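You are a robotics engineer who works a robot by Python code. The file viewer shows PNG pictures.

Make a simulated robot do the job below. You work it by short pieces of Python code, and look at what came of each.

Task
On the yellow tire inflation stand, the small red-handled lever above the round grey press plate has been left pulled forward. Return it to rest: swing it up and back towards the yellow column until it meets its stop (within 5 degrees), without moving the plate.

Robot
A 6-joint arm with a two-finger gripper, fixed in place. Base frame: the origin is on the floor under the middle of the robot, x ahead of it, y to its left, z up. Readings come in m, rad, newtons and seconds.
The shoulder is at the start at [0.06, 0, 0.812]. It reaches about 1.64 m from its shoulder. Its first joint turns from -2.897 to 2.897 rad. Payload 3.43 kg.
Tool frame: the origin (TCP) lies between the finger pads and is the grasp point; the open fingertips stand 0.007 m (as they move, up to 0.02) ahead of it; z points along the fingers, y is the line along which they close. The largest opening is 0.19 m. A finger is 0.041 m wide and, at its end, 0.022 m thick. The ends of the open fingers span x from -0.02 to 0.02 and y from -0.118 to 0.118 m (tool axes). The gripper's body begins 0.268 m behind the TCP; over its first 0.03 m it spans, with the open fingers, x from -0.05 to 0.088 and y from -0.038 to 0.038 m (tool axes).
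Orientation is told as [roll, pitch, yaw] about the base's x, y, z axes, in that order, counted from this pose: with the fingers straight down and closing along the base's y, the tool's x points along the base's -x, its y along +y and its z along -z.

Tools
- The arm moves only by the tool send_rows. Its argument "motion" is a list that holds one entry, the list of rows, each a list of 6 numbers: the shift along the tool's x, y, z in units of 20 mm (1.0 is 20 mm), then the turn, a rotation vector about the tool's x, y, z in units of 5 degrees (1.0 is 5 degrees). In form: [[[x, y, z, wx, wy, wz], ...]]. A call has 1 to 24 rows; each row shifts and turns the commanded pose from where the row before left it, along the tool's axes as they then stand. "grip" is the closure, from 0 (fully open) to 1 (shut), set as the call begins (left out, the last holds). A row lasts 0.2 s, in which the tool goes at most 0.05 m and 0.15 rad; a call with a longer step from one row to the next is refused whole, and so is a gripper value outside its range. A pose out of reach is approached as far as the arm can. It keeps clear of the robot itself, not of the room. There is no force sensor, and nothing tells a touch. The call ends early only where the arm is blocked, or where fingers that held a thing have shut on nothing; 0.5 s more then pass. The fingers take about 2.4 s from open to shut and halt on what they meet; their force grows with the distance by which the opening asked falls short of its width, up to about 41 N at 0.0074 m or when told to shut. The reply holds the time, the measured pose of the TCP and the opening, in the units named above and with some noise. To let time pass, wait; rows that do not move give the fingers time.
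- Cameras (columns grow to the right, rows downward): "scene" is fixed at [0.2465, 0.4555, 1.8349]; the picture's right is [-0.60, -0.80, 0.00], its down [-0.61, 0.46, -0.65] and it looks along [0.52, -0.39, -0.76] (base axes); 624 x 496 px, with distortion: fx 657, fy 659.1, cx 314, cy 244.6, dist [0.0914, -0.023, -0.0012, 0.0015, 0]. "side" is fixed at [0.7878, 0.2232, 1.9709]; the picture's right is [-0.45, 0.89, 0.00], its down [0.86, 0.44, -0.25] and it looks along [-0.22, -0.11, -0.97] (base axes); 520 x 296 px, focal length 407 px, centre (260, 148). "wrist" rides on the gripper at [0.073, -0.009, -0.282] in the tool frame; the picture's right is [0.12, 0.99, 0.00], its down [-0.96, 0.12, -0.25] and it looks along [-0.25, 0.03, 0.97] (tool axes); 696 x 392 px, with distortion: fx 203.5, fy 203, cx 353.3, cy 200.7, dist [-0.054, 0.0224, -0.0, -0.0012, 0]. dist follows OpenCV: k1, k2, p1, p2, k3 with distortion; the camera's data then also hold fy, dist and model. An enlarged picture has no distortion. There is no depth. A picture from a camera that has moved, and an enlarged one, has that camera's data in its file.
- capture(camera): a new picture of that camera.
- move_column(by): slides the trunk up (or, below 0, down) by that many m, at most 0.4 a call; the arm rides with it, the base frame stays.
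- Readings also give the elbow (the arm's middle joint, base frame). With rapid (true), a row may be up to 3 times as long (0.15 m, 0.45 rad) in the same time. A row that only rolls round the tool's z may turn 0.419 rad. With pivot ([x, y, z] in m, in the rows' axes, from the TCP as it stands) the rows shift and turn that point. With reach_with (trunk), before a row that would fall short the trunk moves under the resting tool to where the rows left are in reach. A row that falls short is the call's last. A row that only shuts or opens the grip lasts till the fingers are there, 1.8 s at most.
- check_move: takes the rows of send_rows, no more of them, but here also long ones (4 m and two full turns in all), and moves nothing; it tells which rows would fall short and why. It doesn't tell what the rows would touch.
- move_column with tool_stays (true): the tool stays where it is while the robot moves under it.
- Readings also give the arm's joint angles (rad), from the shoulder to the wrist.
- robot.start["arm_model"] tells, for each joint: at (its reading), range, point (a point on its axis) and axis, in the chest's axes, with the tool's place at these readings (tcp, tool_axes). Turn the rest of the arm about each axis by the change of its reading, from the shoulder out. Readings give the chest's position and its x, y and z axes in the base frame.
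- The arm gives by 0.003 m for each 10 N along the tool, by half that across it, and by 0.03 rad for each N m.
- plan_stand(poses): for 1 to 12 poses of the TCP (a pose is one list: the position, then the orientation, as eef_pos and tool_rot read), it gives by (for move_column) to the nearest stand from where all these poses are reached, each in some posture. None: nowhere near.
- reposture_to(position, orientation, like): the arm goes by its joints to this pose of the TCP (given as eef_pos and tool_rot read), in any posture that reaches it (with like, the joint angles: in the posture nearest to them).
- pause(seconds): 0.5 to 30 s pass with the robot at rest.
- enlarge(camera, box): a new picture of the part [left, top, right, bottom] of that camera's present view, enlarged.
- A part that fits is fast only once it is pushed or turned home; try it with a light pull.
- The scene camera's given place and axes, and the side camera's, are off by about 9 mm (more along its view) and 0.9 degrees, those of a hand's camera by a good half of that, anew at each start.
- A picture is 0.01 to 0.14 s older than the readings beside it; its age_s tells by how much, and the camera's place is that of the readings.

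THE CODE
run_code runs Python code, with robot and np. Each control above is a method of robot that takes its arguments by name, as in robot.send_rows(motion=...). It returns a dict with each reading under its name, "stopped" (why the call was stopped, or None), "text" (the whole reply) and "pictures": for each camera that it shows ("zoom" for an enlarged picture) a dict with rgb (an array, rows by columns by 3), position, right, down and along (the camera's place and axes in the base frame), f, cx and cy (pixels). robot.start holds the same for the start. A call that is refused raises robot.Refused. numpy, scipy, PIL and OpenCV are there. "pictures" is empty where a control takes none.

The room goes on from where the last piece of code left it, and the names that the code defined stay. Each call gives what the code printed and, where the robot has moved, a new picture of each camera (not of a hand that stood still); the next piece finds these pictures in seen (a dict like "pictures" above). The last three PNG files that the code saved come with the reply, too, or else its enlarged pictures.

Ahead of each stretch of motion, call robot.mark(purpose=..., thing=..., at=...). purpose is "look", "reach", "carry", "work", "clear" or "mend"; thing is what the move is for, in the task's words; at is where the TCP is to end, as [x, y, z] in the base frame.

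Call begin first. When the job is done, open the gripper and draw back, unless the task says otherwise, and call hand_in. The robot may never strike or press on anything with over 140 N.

Request:
begin()

```text
The code runs in /workdir/runs/start0.
clock: 0.0
eef_pos: [0.5835, -0.0825, 1.2956]
tool_rot: [0.001, 0.0, -0.001]
width: 0.1902
joint angles: [0.155, 0.007, 0.0, 1.276, 0.0, 1.859, -0.155]
elbow: [0.1121, -0.0087, 1.5203]
trunk travel left (down, up): [-0.187, 0.053]
chest position: [0.0002, -0.0002, 0.8116]
chest axes: [[1.0, 0.0, 0.0], [0.0, 1.0, 0.0], [0.0, 0.0, 1.0]]
at 0 s; pictures: scene, wrist, side
```

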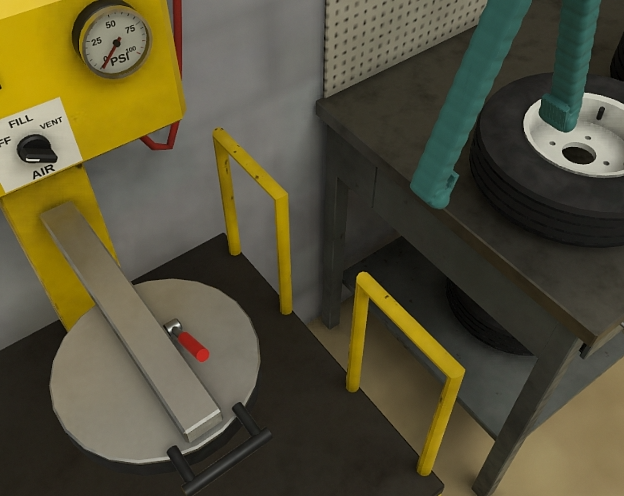

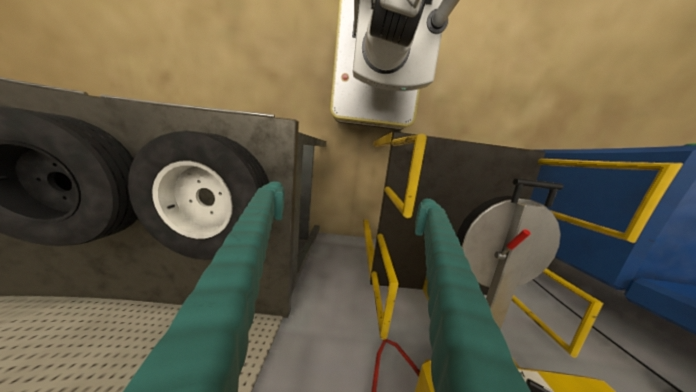

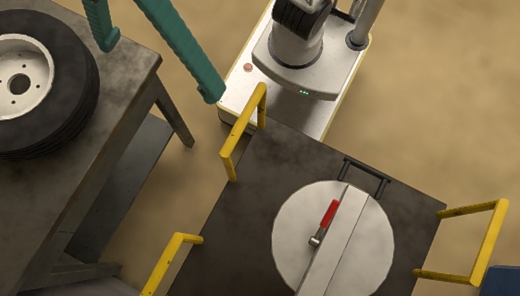

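```python
import json
from PIL import Image
st=robot.start
print({k:v for k,v in st.items() if k not in('pictures','text')})
for k,p in st['pictures'].items(): print(k,{a:b for a,b in p.items() if a!='rgb'})
zs=robot.enlarge(camera='scene',box=[140,295,240,375])['pictures']['zoom']
zd=robot.enlarge(camera='side',box=[280,185,370,260])['pictures']['zoom']
zw=robot.enlarge(camera='wrist',box=[470,210,560,280])['pictures']['zoom']
for z in (zs,zd,zw): print(z['rgb'].shape,{a:b for a,b in z.items() if a!='rgb'})
```

```text
{'stopped': None, 'clock': 0.0, 'eef_pos': [0.5835, -0.0825, 1.2956], 'tool_rot': [0.001, 0.0, -0.001], 'width': 0.1902, 'joint angles': [0.155, 0.007, 0.0, 1.276, 0.0, 1.859, -0.155], 'elbow': [0.1121, -0.0087, 1.5203], 'trunk travel left (down, up)': [-0.187, 0.053], 'chest position': [0.0002, -0.0002, 0.8116], 'chest axes': [[1.0, 0.0, 0.0], [0.0, 1.0, 0.0], [0.0, 0.0, 1.0]], 'arm_model': {'at': [0.15446, 0.00628, 0.0, 1.27601, 0.0, 1.85947, -0.15446], 'range': [[-2.86234, 2.86234], [-1.46608, 2.05949], [0.0, 0.0], [0.03491, 2.56563], [-2.86234, 2.86234], [-2.00713, 2.00713], [-3.00197, 3.00197]], 'point': [[0.06, 0.0, -0.2143], [0.06, 0.0, 0.0001], [0.0613, -0.0002, 0.2124], [0.1113, -0.0081, 0.7074], [0.2533, -0.0302, 0.7997], [0.5833, -0.0816, 0.8988], [0.5833, -0.0816, 0.8288]], 'axis': [[0.0, 0.0, -1.0], [0.1539, 0.9881, 0.0], [0.0, 0.0, 0.0], [0.1539, 0.9881, 0.0], [0.9472, -0.1476, 0.2846], [0.1539, 0.9881, 0.0], [0.0, 0.0, -1.0]], 'slides': [False, False, False, False, False, False, False], 'tcp': [0.5833, -0.0816, 0.4838], 'tool_axes': [[-1.0, 0.0001, 0.0], [0.0001, 1.0, 0.0], [0.0, 0.0, -1.0]]}}
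scene {'position': array([0.2465, 0.4555, 1.8349]), 'right': array([-0.6007, -0.7995,  0.    ]), 'down': array([-0.6095,  0.458 , -0.6471]), 'along': array([ 0.5173, -0.3887, -0.7624]), 'f': 657.0, 'cx': 314.0, 'cy': 244.6, 'fy': 659.1, 'dist': array([ 0.0914, -0.023 , -0.0012,  0.0015,  0.    ]), 'model': 'radial', 'age_s': 0.051}
wrist {'position': array([ 0.5094, -0.0895,  1.5784]), 'right': array([-0.1195,  0.9928,  0.0023]), 'down': array([0.9621, 0.1152, 0.2471]), 'along': array([ 0.245 ,  0.0317, -0.969 ]), 'f': 203.5, 'cx': 353.3, 'cy': 200.7, 'fy': 203.0, 'dist': array([-0.054 ,  0.0224, -0.    , -0.0012,  0.    ]), 'model': 'radial', 'age_s': 0.054}
side {'position': array([0.7878, 0.2232, 1.9709]), 'right': array([-0.454,  0.891,  0.   ]), 'down': array([ 0.8629,  0.4397, -0.249 ]), 'along': array([-0.2219, -0.1131, -0.9685]), 'f': 406.6, 'cx': 260.0, 'cy': 148.0, 'age_s': 0.087}
(497, 624, 3) {'position': array([0.2465, 0.4555, 1.8349]), 'right': array([-0.6007, -0.7995,  0.    ]), 'down': array([-0.6095,  0.458 , -0.6471]), 'along': array([ 0.5173, -0.3887, -0.7624]), 'f': 4101.8, 'cx': 1082.3, 'cy': -312.1, 'age_s': 0.051}
(296, 520, 3) {'position': array([0.7878, 0.2232, 1.9709]), 'right': array([-0.454,  0.891,  0.   ]), 'down': array([ 0.8629,  0.4397, -0.249 ]), 'along': array([-0.2219, -0.1131, -0.9685]), 'f': 1604.8, 'cx': 3.5, 'cy': -146.0, 'age_s': 0.087}
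(390, 696, 3) {'position': array([ 0.5094, -0.0895,  1.5784]), 'right': array([-0.1195,  0.9928,  0.0023]), 'down': array([0.9621, 0.1152, 0.2471]), 'along': array([ 0.245 ,  0.0317, -0.969 ]), 'f': 1086.2, 'cx': -542.1, 'cy': -50.5, 'age_s': 0.054}
at 0 s; pictures: 002_zoom.png, 003_zoom.png, 004_zoom.png
```

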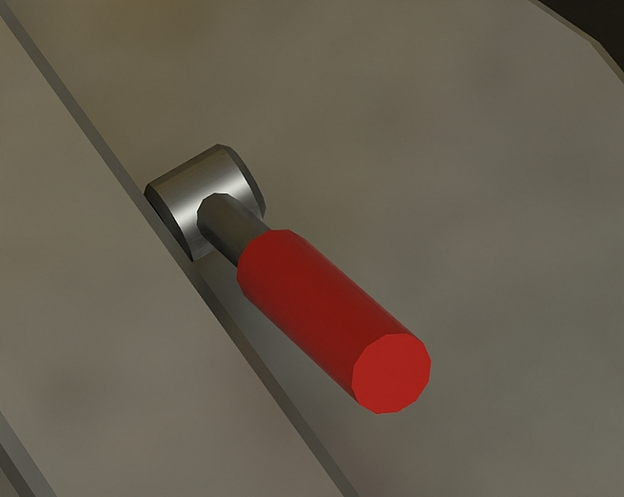

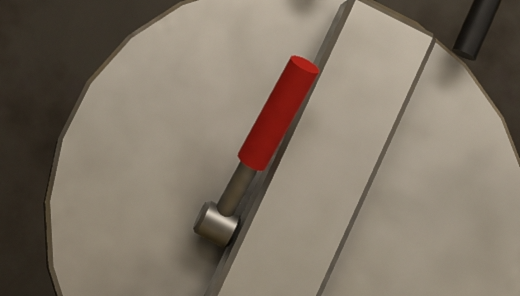

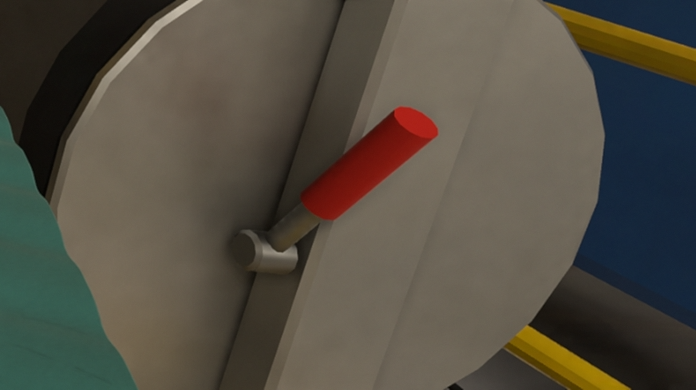

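```python
import cv2
np.set_printoptions(precision=4,suppress=True)
def ray(p,uv):
    u,v=uv
    if 'dist' in p and p.get('dist') is not None:
        K=np.array([[p['f'],0,p['cx']],[0,p.get('fy',p['f']),p['cy']],[0,0,1.]])
        x,y=cv2.undistortPoints(np.array([[[u,v]]],float),K,np.array(p['dist'],float))[0,0]
    else:
        x=(u-p['cx'])/p['f'];y=(v-p['cy'])/p['f']
    d=x*np.array(p['right'])+y*np.array(p['down'])+np.array(p['along'])
    return np.array(p['position']),d/np.linalg.norm(d)
def tri(obs):
    A=np.zeros((3,3));b=np.zeros(3);R=[ray(p,uv) for p,uv in obs]
    for o,d in R:
        M=np.eye(3)-np.outer(d,d);A+=M;b+=M@o
    X=np.linalg.solve(A,b)
    return X,[float(np.round(np.linalg.norm(np.cross(X-o,d)),4)) for o,d in R]
def proj(p,X):
    X=np.atleast_2d(X)-np.array(p['position'])
    c=np.c_[X@np.array(p['right']),X@np.array(p['down']),X@np.array(p['along'])]
    if 'dist' in p and p.get('dist') is not None:
        K=np.array([[p['f'],0,p['cx']],[0,p.get('fy',p['f']),p['cy']],[0,0,1.]])
        return cv2.projectPoints(c,np.zeros(3),np.zeros(3),K,np.array(p['dist'],float))[0][:,0]
    return np.c_[c[:,0]/c[:,2]*p['f']+p['cx'],c[:,1]/c[:,2]*p['f']+p['cy']]
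F={'tip':[(391.5,373),(304,65.5),(416,123)],'hub':[(205,203),(216,224),(265,253)],'redbase':[(273,266),(253,161),(318,204)]}
for k,v in F.items():
    print(k,tri(list(zip((zs,zd,zw),v))))
    print('   ',tri([(zs,v[0]),(zd,v[1])]),tri([(zs,v[0]),(zw,v[2])]),tri([(zd,v[1]),(zw,v[2])]))
a=robot.enlarge(camera='scene',box=[0,160,320,496])['pictures']['zoom']
b=robot.enlarge(camera='side',box=[220,140,480,296])['pictures']['zoom']
c=robot.enlarge(camera='wrist',box=[380,160,696,392])['pictures']['zoom']
```

```text
tip (array([0.6369, 0.316 , 1.1733]), [0.0051, 0.0049, 0.0012])
    (array([0.6361, 0.3165, 1.1753]), [0.0049, 0.0049]) (array([0.64  , 0.3196, 1.1694]), [0.0013, 0.0013]) (array([0.6355, 0.3113, 1.1775]), [0.0009, 0.0009])
hub (array([0.7226, 0.3154, 1.1257]), [0.0059, 0.0057, 0.0014])
    (array([0.7215, 0.3159, 1.1274]), [0.0057, 0.0057]) (array([0.7272, 0.3198, 1.1205]), [0.0011, 0.0011]) (array([0.7204, 0.3098, 1.1315]), [0.0007, 0.0007])
redbase (array([0.688 , 0.316 , 1.1444]), [0.0059, 0.0053, 0.002])
    (array([0.6866, 0.3168, 1.1485]), [0.0053, 0.0053]) (array([0.6927, 0.3197, 1.1391]), [0.0017, 0.0017]) (array([0.686 , 0.311 , 1.1485]), [0.0015, 0.0015])
at 0 s; pictures: 005_zoom.png, 006_zoom.png, 007_zoom.png
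```

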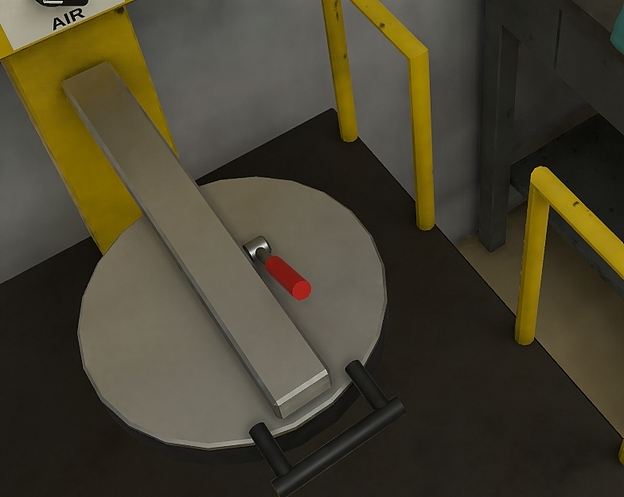

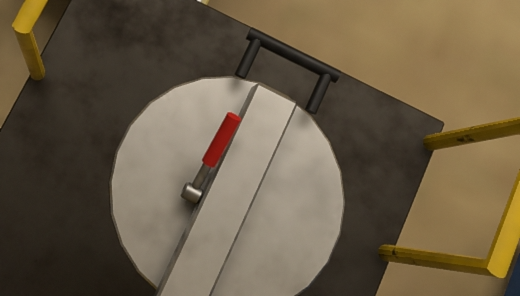

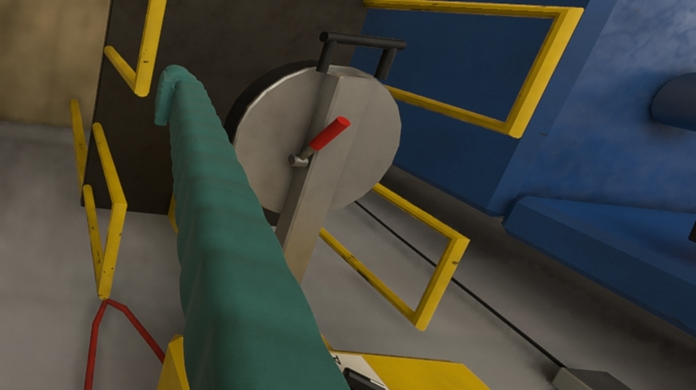

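```python
def sv(p,name,s=2):
    im=Image.fromarray(p['rgb']); im.resize((im.width*s,im.height*s),Image.LANCZOS).save(name)
S0=robot.capture(camera='scene')['pictures']['scene'];D0=robot.capture(camera='side')['pictures']['side'];W0=robot.capture(camera='wrist')['pictures']['wrist']
sv(S0,'s0.png');sv(D0,'d0.png');sv(W0,'w0.png')
```

```text
at 0 s; pictures: s0.png, d0.png, w0.png
```

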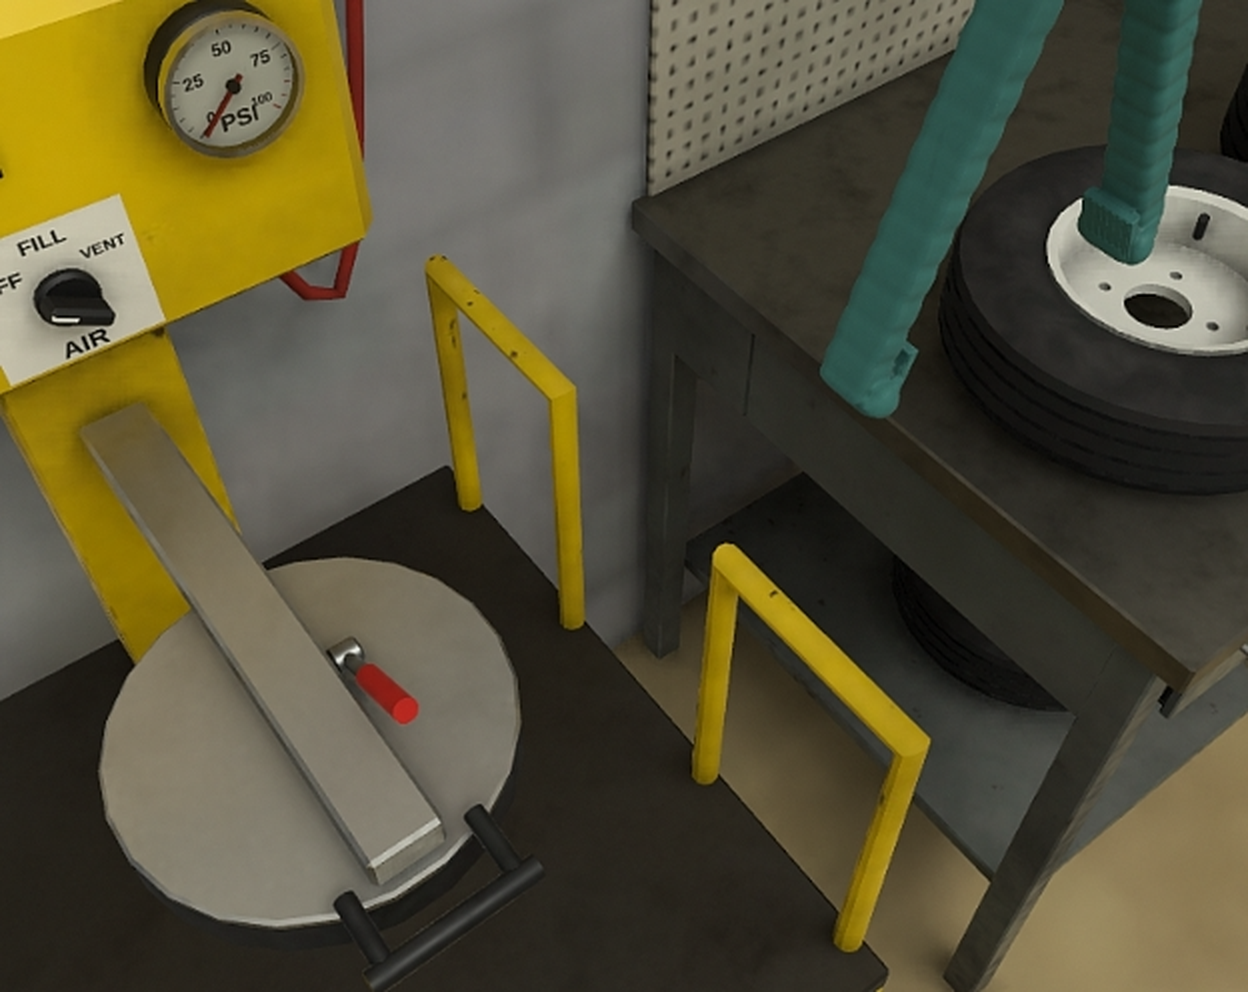

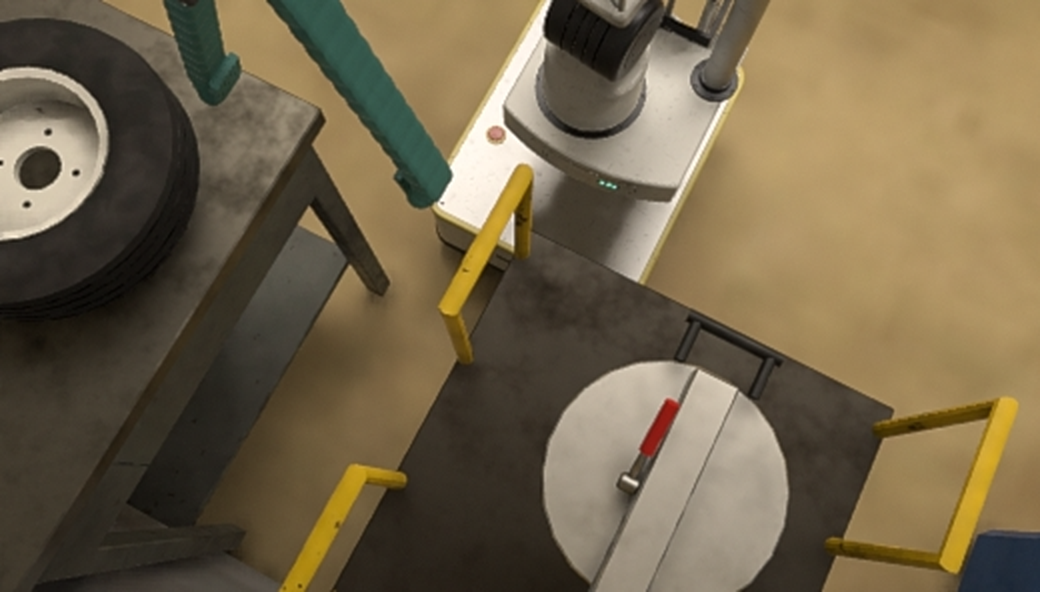

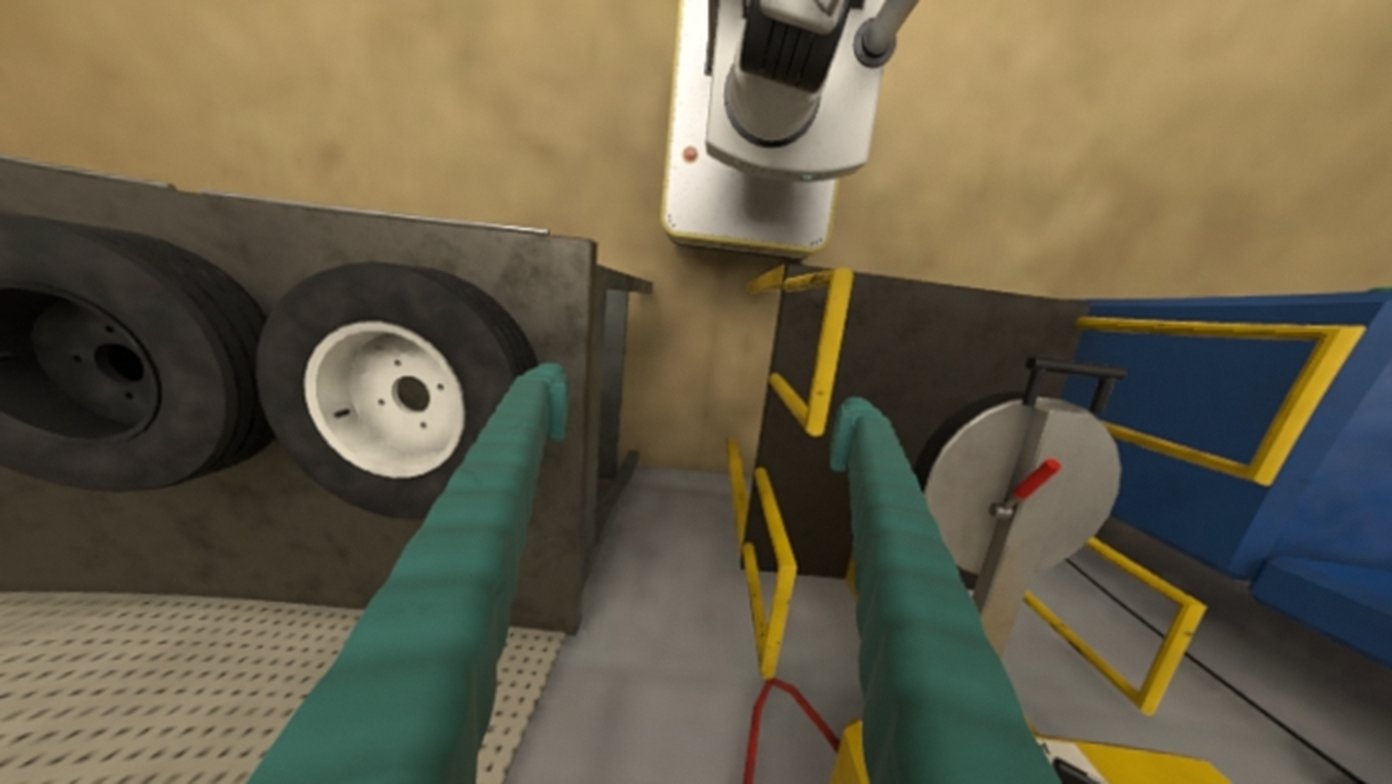

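```python
e1=robot.enlarge(camera='scene',box=[155,395,280,496])['pictures']['zoom']
e2=robot.enlarge(camera='side',box=[315,150,410,205])['pictures']['zoom']
e3=robot.enlarge(camera='wrist',box=[485,170,590,230])['pictures']['zoom']
```

```text
at 0 s; pictures: 011_zoom.png, 012_zoom.png, 013_zoom.png
```

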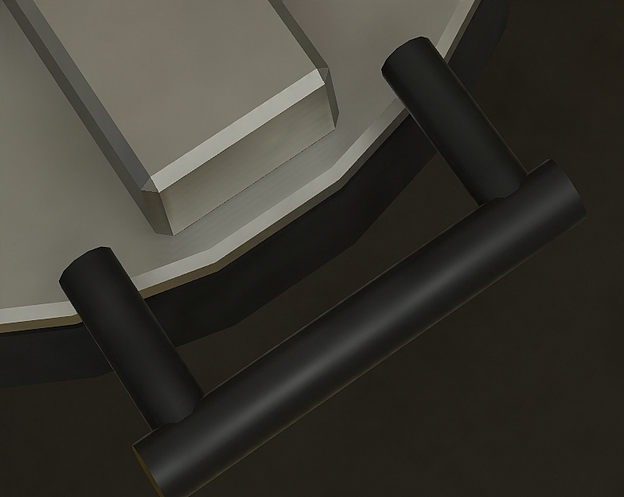

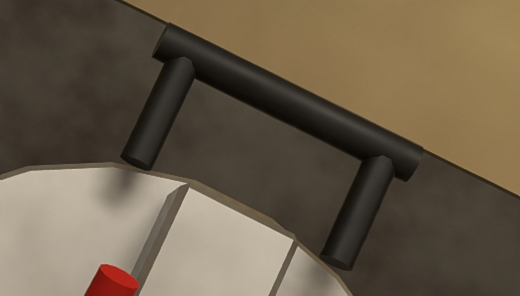

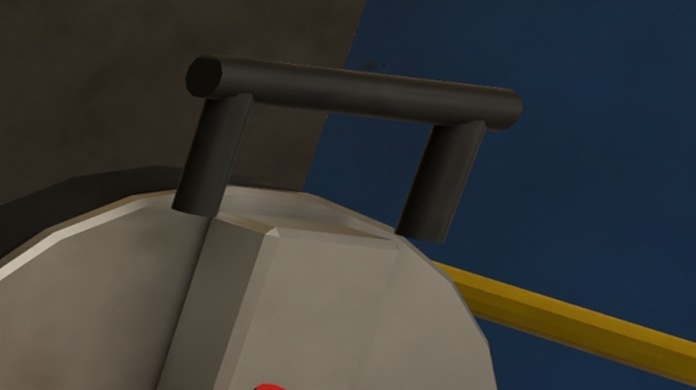

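```python
g1=robot.enlarge(camera='scene',box=[515,85,624,185])['pictures']['zoom']
g2=robot.enlarge(camera='side',box=[0,45,120,115])['pictures']['zoom']
g3=robot.enlarge(camera='wrist',box=[145,165,255,230])['pictures']['zoom']
```

```text
at 0 s; pictures: 014_zoom.png, 015_zoom.png, 016_zoom.png
```

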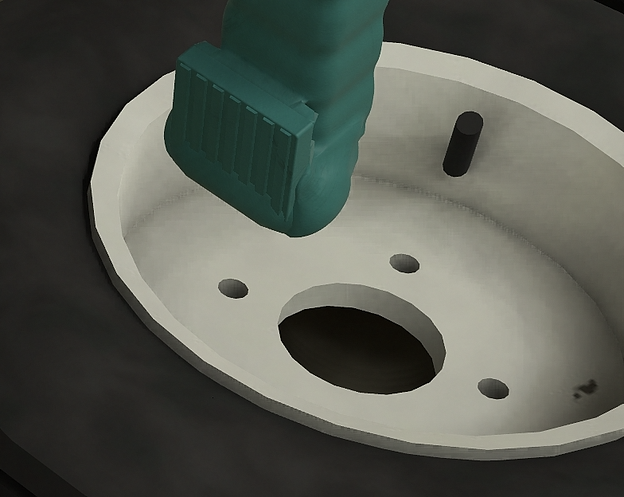

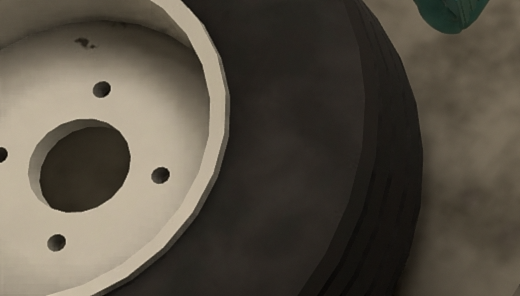

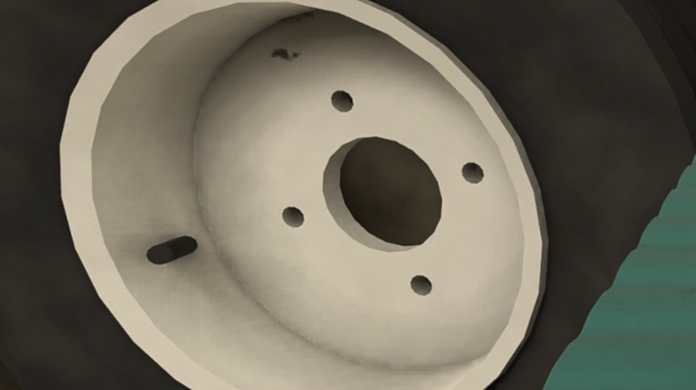

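```python
from scipy.optimize import least_squares
from scipy.spatial.transform import Rotation as Rot
def nrm(p,uv):
    o,d=ray(p,uv);R=np.array([p['right'],p['down'],p['along']]);c=R@d
    return c[:2]/c[2]
h=lambda u,v:((u-0.5)/2,(v-0.5)/2)
OBS=[] # name, cam, pic, uv, sigma(rad)
def add(name,*obs):
    for cam,p,uv,s in obs: OBS.append((name,cam,p,uv,s/p['f']))
for k,v in F.items(): add(k,('s',zs,v[0],2 if k=='tip' else 5),('d',zd,v[1],1.5 if k=='tip' else 3),('w',zw,v[2],1.5 if k=='tip' else 3))
add('beamR',('s',e1,(319,69),2),('d',e2,(188,185),2),('w',e3,(278,236),2))
add('beamL',('s',e1,(151,177),2),('d',e2,(294,238),2),('w',e3,(395,250),4))
add('barR',('s',e1,(568,189),4),('d',e2,(163,40),3),('w',e3,(204,77),2))
add('barL',('s',e1,(149,473),4),('d',e2,(416,165),3),('w',e3,(509,109),4))
add('lugA',('s',g1,(493,388),2),('d',g2,(102,89),1.5),('w',g3,(342,101),1.5))
add('lugB',('s',g1,(404,263),2),('w',g3,(293,217),1.5))
add('lugC',('s',g1,(233,288),2),('d',g2,(56.5,242),1.5),('w',g3,(421,285),1.5))
add('lugD',('d',g2,(160.5,175),1.5),('w',g3,(473,173),1.5))
add('spot',('s',g1,(588,387),3),('d',g2,(83,42),2),('w',g3,(282,54),2))
add('rail1a',('s',S0,h(912,745),2),('d',D0,h(524,173),2),('w',W0,h(842,277),1.5))
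add('rail1b',('s',S0,h(725,557),2),('d',D0,h(450,308),2),('w',W0,h(816,426),1.5))
add('rail2a',('s',S0,h(563,391),2),('d',D0,h(357,473),2),('w',W0,h(788,567),1.5))
add('rail2b',('s',S0,h(437,266),2),('w',W0,h(768,671),1.5))
add('foot1b',('s',S0,h(705,775),2),('d',D0,h(465,357),2),('w',W0,h(775,379),1.5))
add('foot2a',('s',S0,h(572,621),2),('d',D0,h(400,480),2),('w',W0,h(761,473),1.5))
add('tablec',('d',D0,h(320,108),1.5),('w',W0,h(592,240),1.5))
add('estop',('d',D0,h(496,134),1),('w',W0,h(690,154),1))
add('rail3a',('d',D0,h(1006,407),2),('w',W0,h(1345,333),2))
add('rail3b',('d',D0,h(951,562),2),('w',W0,h(1262,476),2))
def campose(p,cam,x):
    i='sdw'.index(cam);dx=x[6*i:6*i+6]
    R=np.array([p['right'],p['down'],p['along']],float)
    o=np.array(p['position'])+R.T@dx[:3]
    return o,Rot.from_rotvec(dx[3:]).as_matrix()@R
def BA(extra=None):
    names=sorted({o[0] for o in OBS})
    X0=[tri([(o[2],o[3]) for o in OBS if o[0]==n])[0] for n in names]
    N=[nrm(o[2],o[3]) for o in OBS]
    def res(x):
        r=[]
        P=dict(zip(names,x[18:].reshape(-1,3)))
        for o,n in zip(OBS,N):
            c,R=campose(o[2],o[1],x);q=R@(P[o[0]]-c)
            r+=list((q[:2]/q[2]-n)/o[4])
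        for i,s in enumerate((1,1,.55)):
            r+=list(x[6*i:6*i+3]/(s*np.array([.004,.004,.007])))+list(x[6*i+3:6*i+6]/(s*np.radians(.52)))
        if extra: r+=list(extra(P))
        return np.array(r)
    sol=least_squares(res,np.r_[np.zeros(18),np.ravel(X0)],loss='soft_l1',f_scale=2)
    C=np.linalg.inv(sol.jac.T@sol.jac);sd=np.sqrt(np.diag(C))[18:].reshape(-1,3)
    return sol.x[:18],dict(zip(names,sol.x[18:].reshape(-1,3))),dict(zip(names,sd)),sol
def lev(P):
    return [(P['rail1a'][2]-P[k][2])/.003 for k in('rail1b','rail2a','rail2b','rail3a','rail3b')]+[(P['beamR'][2]-P['beamL'][2])/.001]
cx,P,SD,sol=BA(lev)
print(cx.reshape(3,6),sol.cost,len(sol.fun))
for k in P: print(k,P[k],SD[k])
def fix(p,cam):
    o,R=campose(p,cam,cx);q=dict(p);q.update(position=o,right=R[0],down=R[1],along=R[2]);return q
def onpl(p,uv,ax,val):
    o,d=ray(p,uv);return o+d*(val-o[ax])/d[ax]
Sf,Df,Wf=fix(S0,'s'),fix(D0,'d'),fix(W0,'w')
zt=P['beamR'][2]
print('beam back',onpl(Sf,h(141,403),2,zt),onpl(Sf,h(83,428),2,zt))
print('beam side',onpl(fix(zd,'d'),(218,295),2,zt),onpl(fix(zd,'d'),(317,295),2,zt))
print('box corner',tri([(Sf,h(366,235)),(Wf,h(848,728))]))
print('knob',tri([(Sf,h(72,298)),(Wf,h(1075,778))]))
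```

```text
[[ 0.0014 -0.0013 -0.0006  0.0041 -0.0036  0.0028]
 [-0.0016  0.0012 -0.0031  0.0098 -0.0002  0.0098]
 [ 0.0008 -0.0006  0.0011 -0.0007  0.006  -0.0007]] 7.39764733967528 142
barL [0.5347 0.4081 1.1174] [0.0034 0.0044 0.006 ]
barR [0.5353 0.2977 1.1136] [0.0032 0.0038 0.0057]
beamL [0.588  0.3748 1.1292] [0.0033 0.0042 0.0057]
beamR [0.5879 0.3302 1.129 ] [0.0032 0.0039 0.0056]
estop [ 0.1065 -0.1908  0.2766] [0.0175 0.0104 0.0476]
foot1b [0.6483 0.0607 0.7837] [0.0054 0.0053 0.0135]
foot2a [0.8477 0.063  0.7904] [0.007  0.0054 0.0139]
hub [0.7262 0.3169 1.1163] [0.0038 0.0041 0.0059]
lugA [ 0.6604 -0.5575  0.9631] [0.0045 0.0086 0.0104]
lugB [ 0.727  -0.5876  0.9641] [0.0056 0.0105 0.0119]
lugC [ 0.7582 -0.5218  0.9634] [0.0052 0.008  0.0102]
lugD [ 0.6915 -0.4909  0.963 ] [0.0046 0.0077 0.0104]
rail1a [0.4667 0.0608 1.1007] [0.0035 0.0038 0.0064]
rail1b [0.647  0.062  1.1009] [0.004  0.0038 0.0066]
rail2a [0.8478 0.0609 1.1012] [0.0052 0.0041 0.0067]
rail2b [1.0319 0.0623 1.101 ] [0.0076 0.0048 0.0068]
rail3a [0.463  0.6436 1.101 ] [0.0053 0.0081 0.0068]
rail3b [0.6424 0.646  1.1011] [0.0051 0.008  0.0069]
redbase [0.6914 0.3171 1.1355] [0.0036 0.004  0.0057]
spot [ 0.6391 -0.5873  0.9629] [0.0045 0.0093 0.0108]
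tablec [ 0.4401 -0.2816  0.9019] [0.0067 0.0102 0.0245]
tip [0.6391 0.3169 1.1655] [0.0032 0.0038 0.0053]
beam back [1.0002 0.3312 1.129 ] [1.001  0.3743 1.129 ]
beam side [0.7585 0.3315 1.129 ] [0.7353 0.3761 1.129 ]
box corner (array([0.9867, 0.1399, 1.2065]), [0.0037, 0.0037])
knob (array([0.9506, 0.3533, 1.2725]), [0.0039, 0.0039])
at 0 s; pictures: none, as the robot has not moved
```

```python
R0=np.diag([-1.,1,-1])
def Rp(deg): # fingers lean forward (+x) by deg from straight down
    return Rot.from_euler('y',-deg,degrees=True).as_matrix()@R0
def Rread(r): return Rot.from_euler('xyz',r['tool_rot']).as_matrix()@R0
def rows_for(start,poses):
    p,R=start;out=[]
    for q,Q in poses:
        out.append(list(R.T@(q-p)/0.02)+list(Rot.from_matrix(R.T@Q).as_rotvec()/np.radians(5)));p,R=q,Q
    return [[float(v) for v in r] for r in out]
def ease(n): 
    t=np.arange(1,n+1)/n;return t*t*(3-2*t)
def line(a,b,n):
    w=Rot.from_matrix(a[1].T@b[1]).as_rotvec()
    return [(a[0]+(b[0]-a[0])*s,a[1]@Rot.from_rotvec(w*s).as_matrix()) for s in ease(n)]
hub=P['hub'].copy()
def lever_pose(el,r,off=0.005):
    e=np.radians(el);u=np.array([-np.cos(e),0,np.sin(e)]);t=np.array([np.sin(e),0,np.cos(e)])
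    return hub+r*u+off*t,Rp(90-el)
cmd=(np.array([0.5833,-0.0818,1.2955]),R0.copy())
pre=lever_pose(30,0.16,0.008);print(pre)
rows=rows_for(cmd,line(cmd,pre,16))
print(robot.check_move(motion=[rows])['text'])
seq=line(cmd,pre,8)+[lever_pose(e,0.095) for e in range(30,125,10)]
print(robot.check_move(motion=[rows_for(cmd,seq)])['text'])
for z,c_,w in((zs,'s',79),(zd,'d',30.5)):
    q=fix(z,c_);print('diam',w/z['f']*((P['tip']-q['position'])@q['along']))
# joint path estimate
am=st['arm_model']
def fk(q):
    T=np.eye(4);pts=[]
    for i in range(7):
        ax=np.array(am['axis'][i]);pt=np.array(am['point'][i])
        pts.append(T[:3,:3]@pt+T[:3,3]+[0,0,.8116])
        if not ax.any(): continue
        M=np.eye(4);M[:3,:3]=Rot.from_rotvec(ax/np.linalg.norm(ax)*(q[i]-am['at'][i])).as_matrix();M[:3,3]=pt-M[:3,:3]@pt;T=T@M
    return T[:3,:3]@np.array(am['tcp'])+T[:3,3]+[0,0,.8116],T[:3,:3]@np.array(am['tool_axes']).T,pts
q=np.array(am['at'])
for p_,R_ in seq:
    def f(x):
        a_,b_,_=fk(x);return np.r_[a_-p_,.3*Rot.from_matrix(b_.T@R_).as_rotvec(),x[2]]
    q=least_squares(f,q).x;pts=fk(q)[2];print(np.round(q,2),'elbow',np.round(pts[3],2),'wrist',np.round(pts[5],2))
```

```text
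(array([0.5916, 0.3169, 1.2032]), array([[-0.5  ,  0.   ,  0.866],
       [ 0.   ,  1.   ,  0.   ],
       [-0.866,  0.   , -0.5  ]]))
every row is in reach
would fall short: row 17, 18 (row 17: joint 5 at its end (1 is at the shoulder); short by 0.016 m and 0.175 rad; no clear posture reaches the last pose from here; it does with the tool turned by [0.314, -0.367, -0.192] rad about the base axes; with reach_with the robot looks for a place from which the rows are in reach)
diam 0.014791678527521583
diam 0.015329942563080083
[ 0.13 -0.03  0.    1.32  0.01  1.8  -0.13] elbow [ 0.09 -0.    1.52] wrist [ 0.56 -0.06  1.71]
[ 0.04 -0.11 -0.    1.43  0.01  1.65 -0.04] elbow [0.03 0.   1.52] wrist [ 0.52 -0.02  1.69]
[-0.11 -0.21  0.    1.59 -0.04  1.43  0.11] elbow [-0.04 -0.01  1.51] wrist [0.45 0.04 1.66]
[-0.35 -0.3  -0.    1.75 -0.19  1.2   0.38] elbow [-0.09 -0.06  1.5 ] wrist [0.38 0.12 1.61]
[-0.64 -0.34 -0.    1.91 -0.48  1.02  0.77] elbow [-0.09 -0.11  1.49] wrist [0.32 0.19 1.55]
[-0.88 -0.33 -0.    2.02 -0.81  0.97  1.19] elbow [-0.06 -0.14  1.5 ] wrist [0.27 0.25 1.48]
[-1.03 -0.29  0.    2.1  -1.04  0.99  1.48] elbow [-0.02 -0.14  1.5 ] wrist [0.24 0.3  1.43]
[-1.07 -0.27  0.    2.12 -1.12  1.01  1.58] elbow [-0.01 -0.13  1.51] wrist [0.23 0.32 1.41]
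[-0.95 -0.22 -0.    2.15 -1.18  0.87  1.62] elbow [-0.   -0.09  1.51] wrist [0.29 0.32 1.38]
[-0.85 -0.19 -0.    1.99 -0.84  0.88  1.25] elbow [ 0.   -0.07  1.52] wrist [0.34 0.32 1.45]
[-0.75 -0.13  0.    1.82 -0.55  0.99  0.95] elbow [ 0.02 -0.03  1.52] wrist [0.4  0.32 1.51]
[-0.65 -0.05 -0.    1.64 -0.34  1.15  0.73] elbow [0.07 0.01 1.52] wrist [0.48 0.32 1.56]
[-0.57  0.05 -0.    1.46 -0.19  1.34  0.58] elbow [0.13 0.04 1.52] wrist [0.56 0.32 1.6 ]
[-0.5   0.16 -0.    1.27 -0.08  1.55  0.49] elbow [0.2  0.08 1.5 ] wrist [0.64 0.32 1.62]
[-0.44  0.29 -0.    1.07  0.    1.78  0.44] elbow [0.29 0.11 1.48] wrist [0.73 0.32 1.63]
[-0.4   0.44  0.    0.86  0.07  2.01  0.42] elbow [0.38 0.13 1.43] wrist [0.82 0.32 1.62]
[-0.36  0.6  -0.    0.6   0.16  2.26  0.44] elbow [0.47 0.15 1.37] wrist [0.91 0.32 1.59]
[-0.33  0.85  0.    0.16  0.32  2.6   0.57] elbow [0.59 0.18 1.24] wrist [0.98 0.31 1.55]
at 0 s; pictures: scene, wrist, side
```

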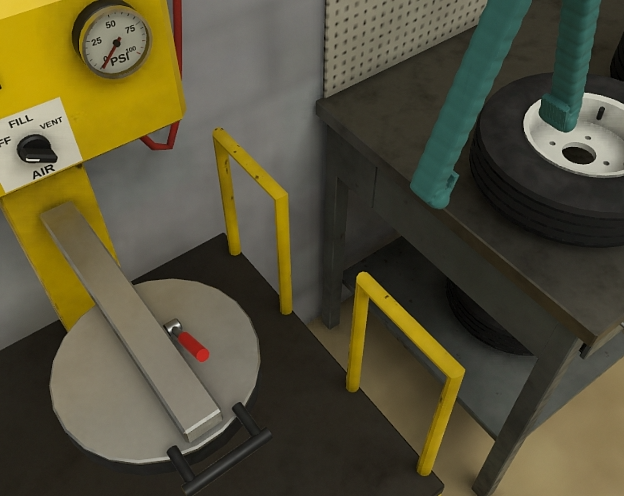

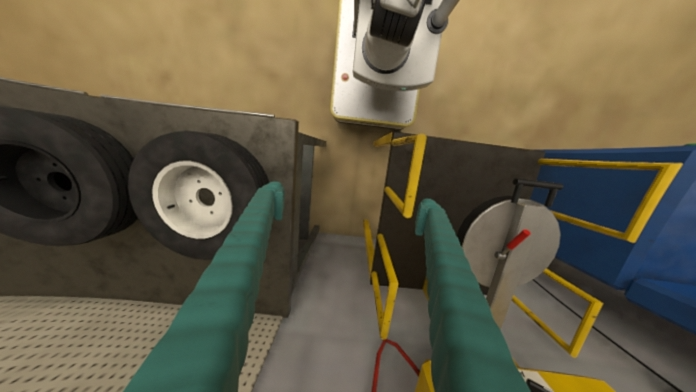

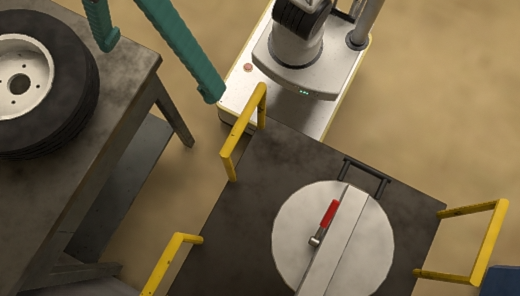

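```python
def go(poses,grip=None,**kw):
    global cmd,last
    rows=rows_for(cmd,poses)
    if grip is not None: kw['grip']=grip
    last=robot.send_rows(motion=[rows],**kw)
    cmd=poses[-1]
    print(last['text'])
    print('err',np.array(last['eef_pos'])-cmd[0],Rot.from_matrix(Rread(last)@cmd[1].T).as_rotvec())
    return last
robot.mark(purpose='reach',thing='red-handled lever',at=[float(v) for v in pre[0]])
r1=go(line(cmd,pre,16),grip=0.72)
```

```text
clock: 4.0
eef_pos: [0.5926, 0.3171, 1.2032]
tool_rot: [0.005, -1.046, -0.006]
width: 0.0532
joint angles: [-1.073, -0.271, 0.0, 2.119, -1.119, 1.009, 1.583]
elbow: [-0.0083, -0.1265, 1.5049]
joints allow a turn about the tool's z of: [1.396, -4.538]
trunk travel left (down, up): [-0.187, 0.053]
chest position: [0.0002, -0.0002, 0.8116]
chest axes: [[1.0, 0.0, 0.0], [0.0, 1.0, -0.0001], [0.0, 0.0001, 1.0]]
err [ 0.001   0.0002 -0.    ] [ 0.0025  0.0012 -0.0017]
at 4 s; pictures: scene, wrist, side
```

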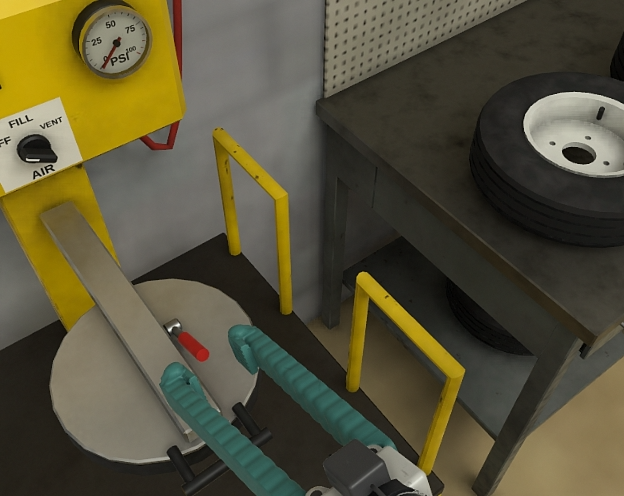

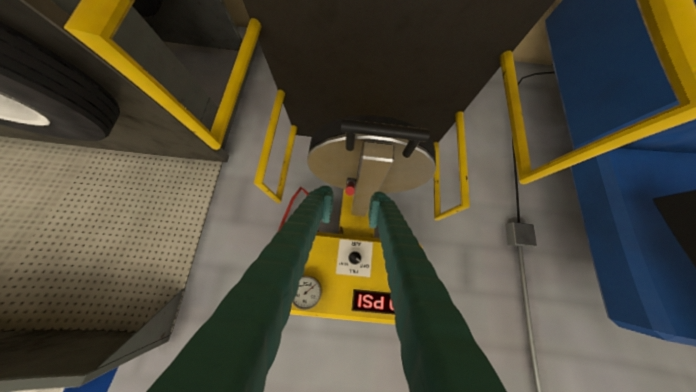

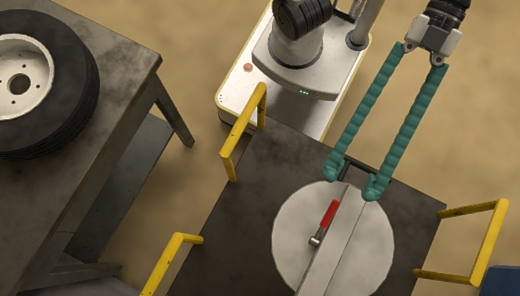

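```python
k3=robot.enlarge(camera='wrist',box=[290,165,410,232])['pictures']['zoom']
k4=robot.enlarge(camera='wrist',box=[322,112,442,180])['pictures']['zoom']
k2=robot.enlarge(camera='side',box=[290,155,410,225])['pictures']['zoom']
print(proj(fix(k3,'w'),[P['tip'],P['hub'],r1['eef_pos']]))
print(proj(fix(k4,'w'),[P['beamR'],P['beamL'],P['barR'],P['barL']]))
pads=[np.array(r1['eef_pos'])+cmd[1]@np.array([0,s*.0266,0]) for s in(-1,1)]
print(proj(fix(k2,'d'),pads))
```

```text
[[367.5555 133.7752]
 [369.2795  87.607 ]
 [362.2145 214.6929]]
[[256.6024 251.3154]
 [419.272  271.2143]
 [147.6296  63.3189]
 [622.7914 133.9431]]
[[207.7795  69.0806]
 [314.6033 122.7267]]
at 4 s; pictures: 022_zoom.png, 023_zoom.png, 024_zoom.png
```

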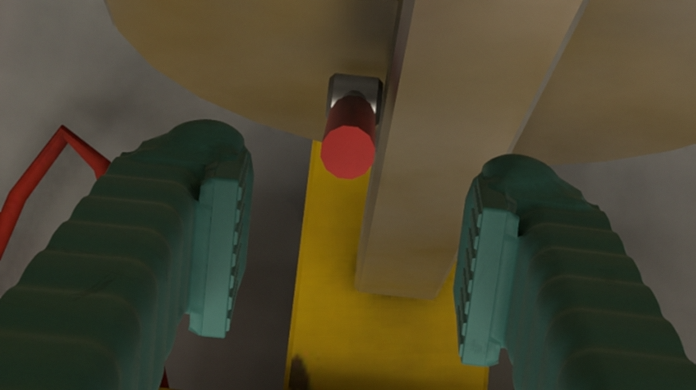

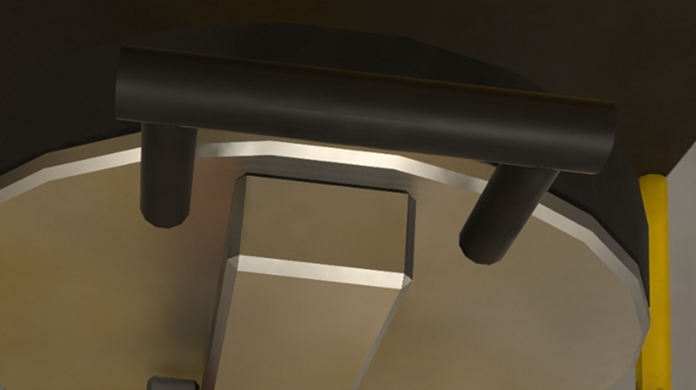

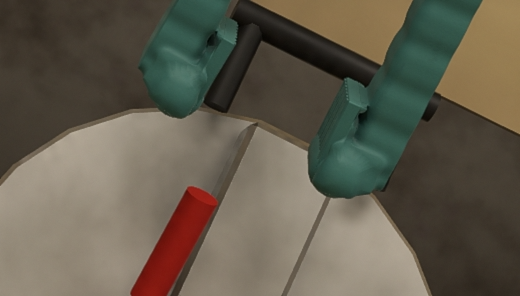

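```python
W1=r1['pictures']['wrist'] if 'wrist' in r1['pictures'] else seen['wrist']
for p in (W1,k3,k4): print(p['position'],p['right'],p['along'])
add('tip',('w',k3,(348,152),3));add('hub',('w',k3,(355,100),4))
add('beamR',('w',k4,(238,270),4));add('beamL',('w',k4,(402,289),4))
add('barR',('w',k4,(118,84),5));add('barL',('w',k4,(607,138),6))
add('rail1b',('w',W1,(215,143),1.5));add('rail2a',('w',W1,(259,182),1));add('rail2b',('w',W1,(278,199),1))
add('rail3b',('w',W1,(525,177),1.5));add('foot1b',('w',W1,(255,23),1.5));add('foot2a',('w',W1,(281,92),1.5))
cx,P,SD,sol=BA(lev)
print(cx.reshape(3,6),sol.cost,len(sol.fun))
for k in ('tip','hub','redbase','beamR','beamL','barR','barL'): print(k,P[k],SD[k])
k1=robot.enlarge(camera='scene',box=[150,310,275,410])['pictures']['zoom']
from PIL import ImageDraw
def draw(p,cam,pts,name,s=2):
    im=Image.fromarray(p['rgb']);im=im.resize((im.width*s,im.height*s),Image.LANCZOS);d=ImageDraw.Draw(im)
    for u,v in proj(fix(p,cam),pts):
        u=(u+.5)*s-.5;v=(v+.5)*s-.5;d.ellipse([u-3,v-3,u+3,v+3],outline=(255,255,0),width=2)
    im.save(name)
pp=[np.array(r1['eef_pos'])+cmd[1]@np.array([x,s*.0266,z]) for s in(-1,1) for x,z in((0,0),(.019,0),(-.019,0),(0,.02))]
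draw(k1,'s',pp+[P['tip'],P['hub']],'a.png');draw(k2,'d',pp+[P['tip'],P['hub']],'b.png');draw(k3,'w',pp+[P['tip'],P['hub']],'c.png')
```

```text
[0.3108 0.3113 1.282 ] [-0.0566  0.9931 -0.1026] [ 0.9615  0.0266 -0.2734]
[0.3108 0.3113 1.282 ] [-0.0566  0.9931 -0.1026] [ 0.9615  0.0266 -0.2734]
[0.3108 0.3113 1.282 ] [-0.0566  0.9931 -0.1026] [ 0.9615  0.0266 -0.2734]
[[ 0.0036 -0.0034  0.0037  0.006  -0.0051  0.0024]
 [-0.0022 -0.0002  0.0038  0.0064 -0.0018  0.0082]
 [ 0.0027 -0.0027  0.0015 -0.0018  0.0064 -0.0027]] 14.800561951161047 166
tip [0.6358 0.3136 1.1694] [0.0022 0.0026 0.0016]
hub [0.7218 0.3136 1.1205] [0.0025 0.0028 0.002 ]
redbase [0.6875 0.3137 1.1394] [0.0024 0.0028 0.0021]
beamR [0.5851 0.3269 1.1333] [0.0023 0.0027 0.0016]
beamL [0.5852 0.3711 1.1335] [0.0023 0.0027 0.0017]
barR [0.533  0.2945 1.1185] [0.0022 0.0027 0.0017]
barL [0.5324 0.4044 1.1204] [0.0024 0.0028 0.002 ]
at 4 s; pictures: a.png, b.png, c.png
```

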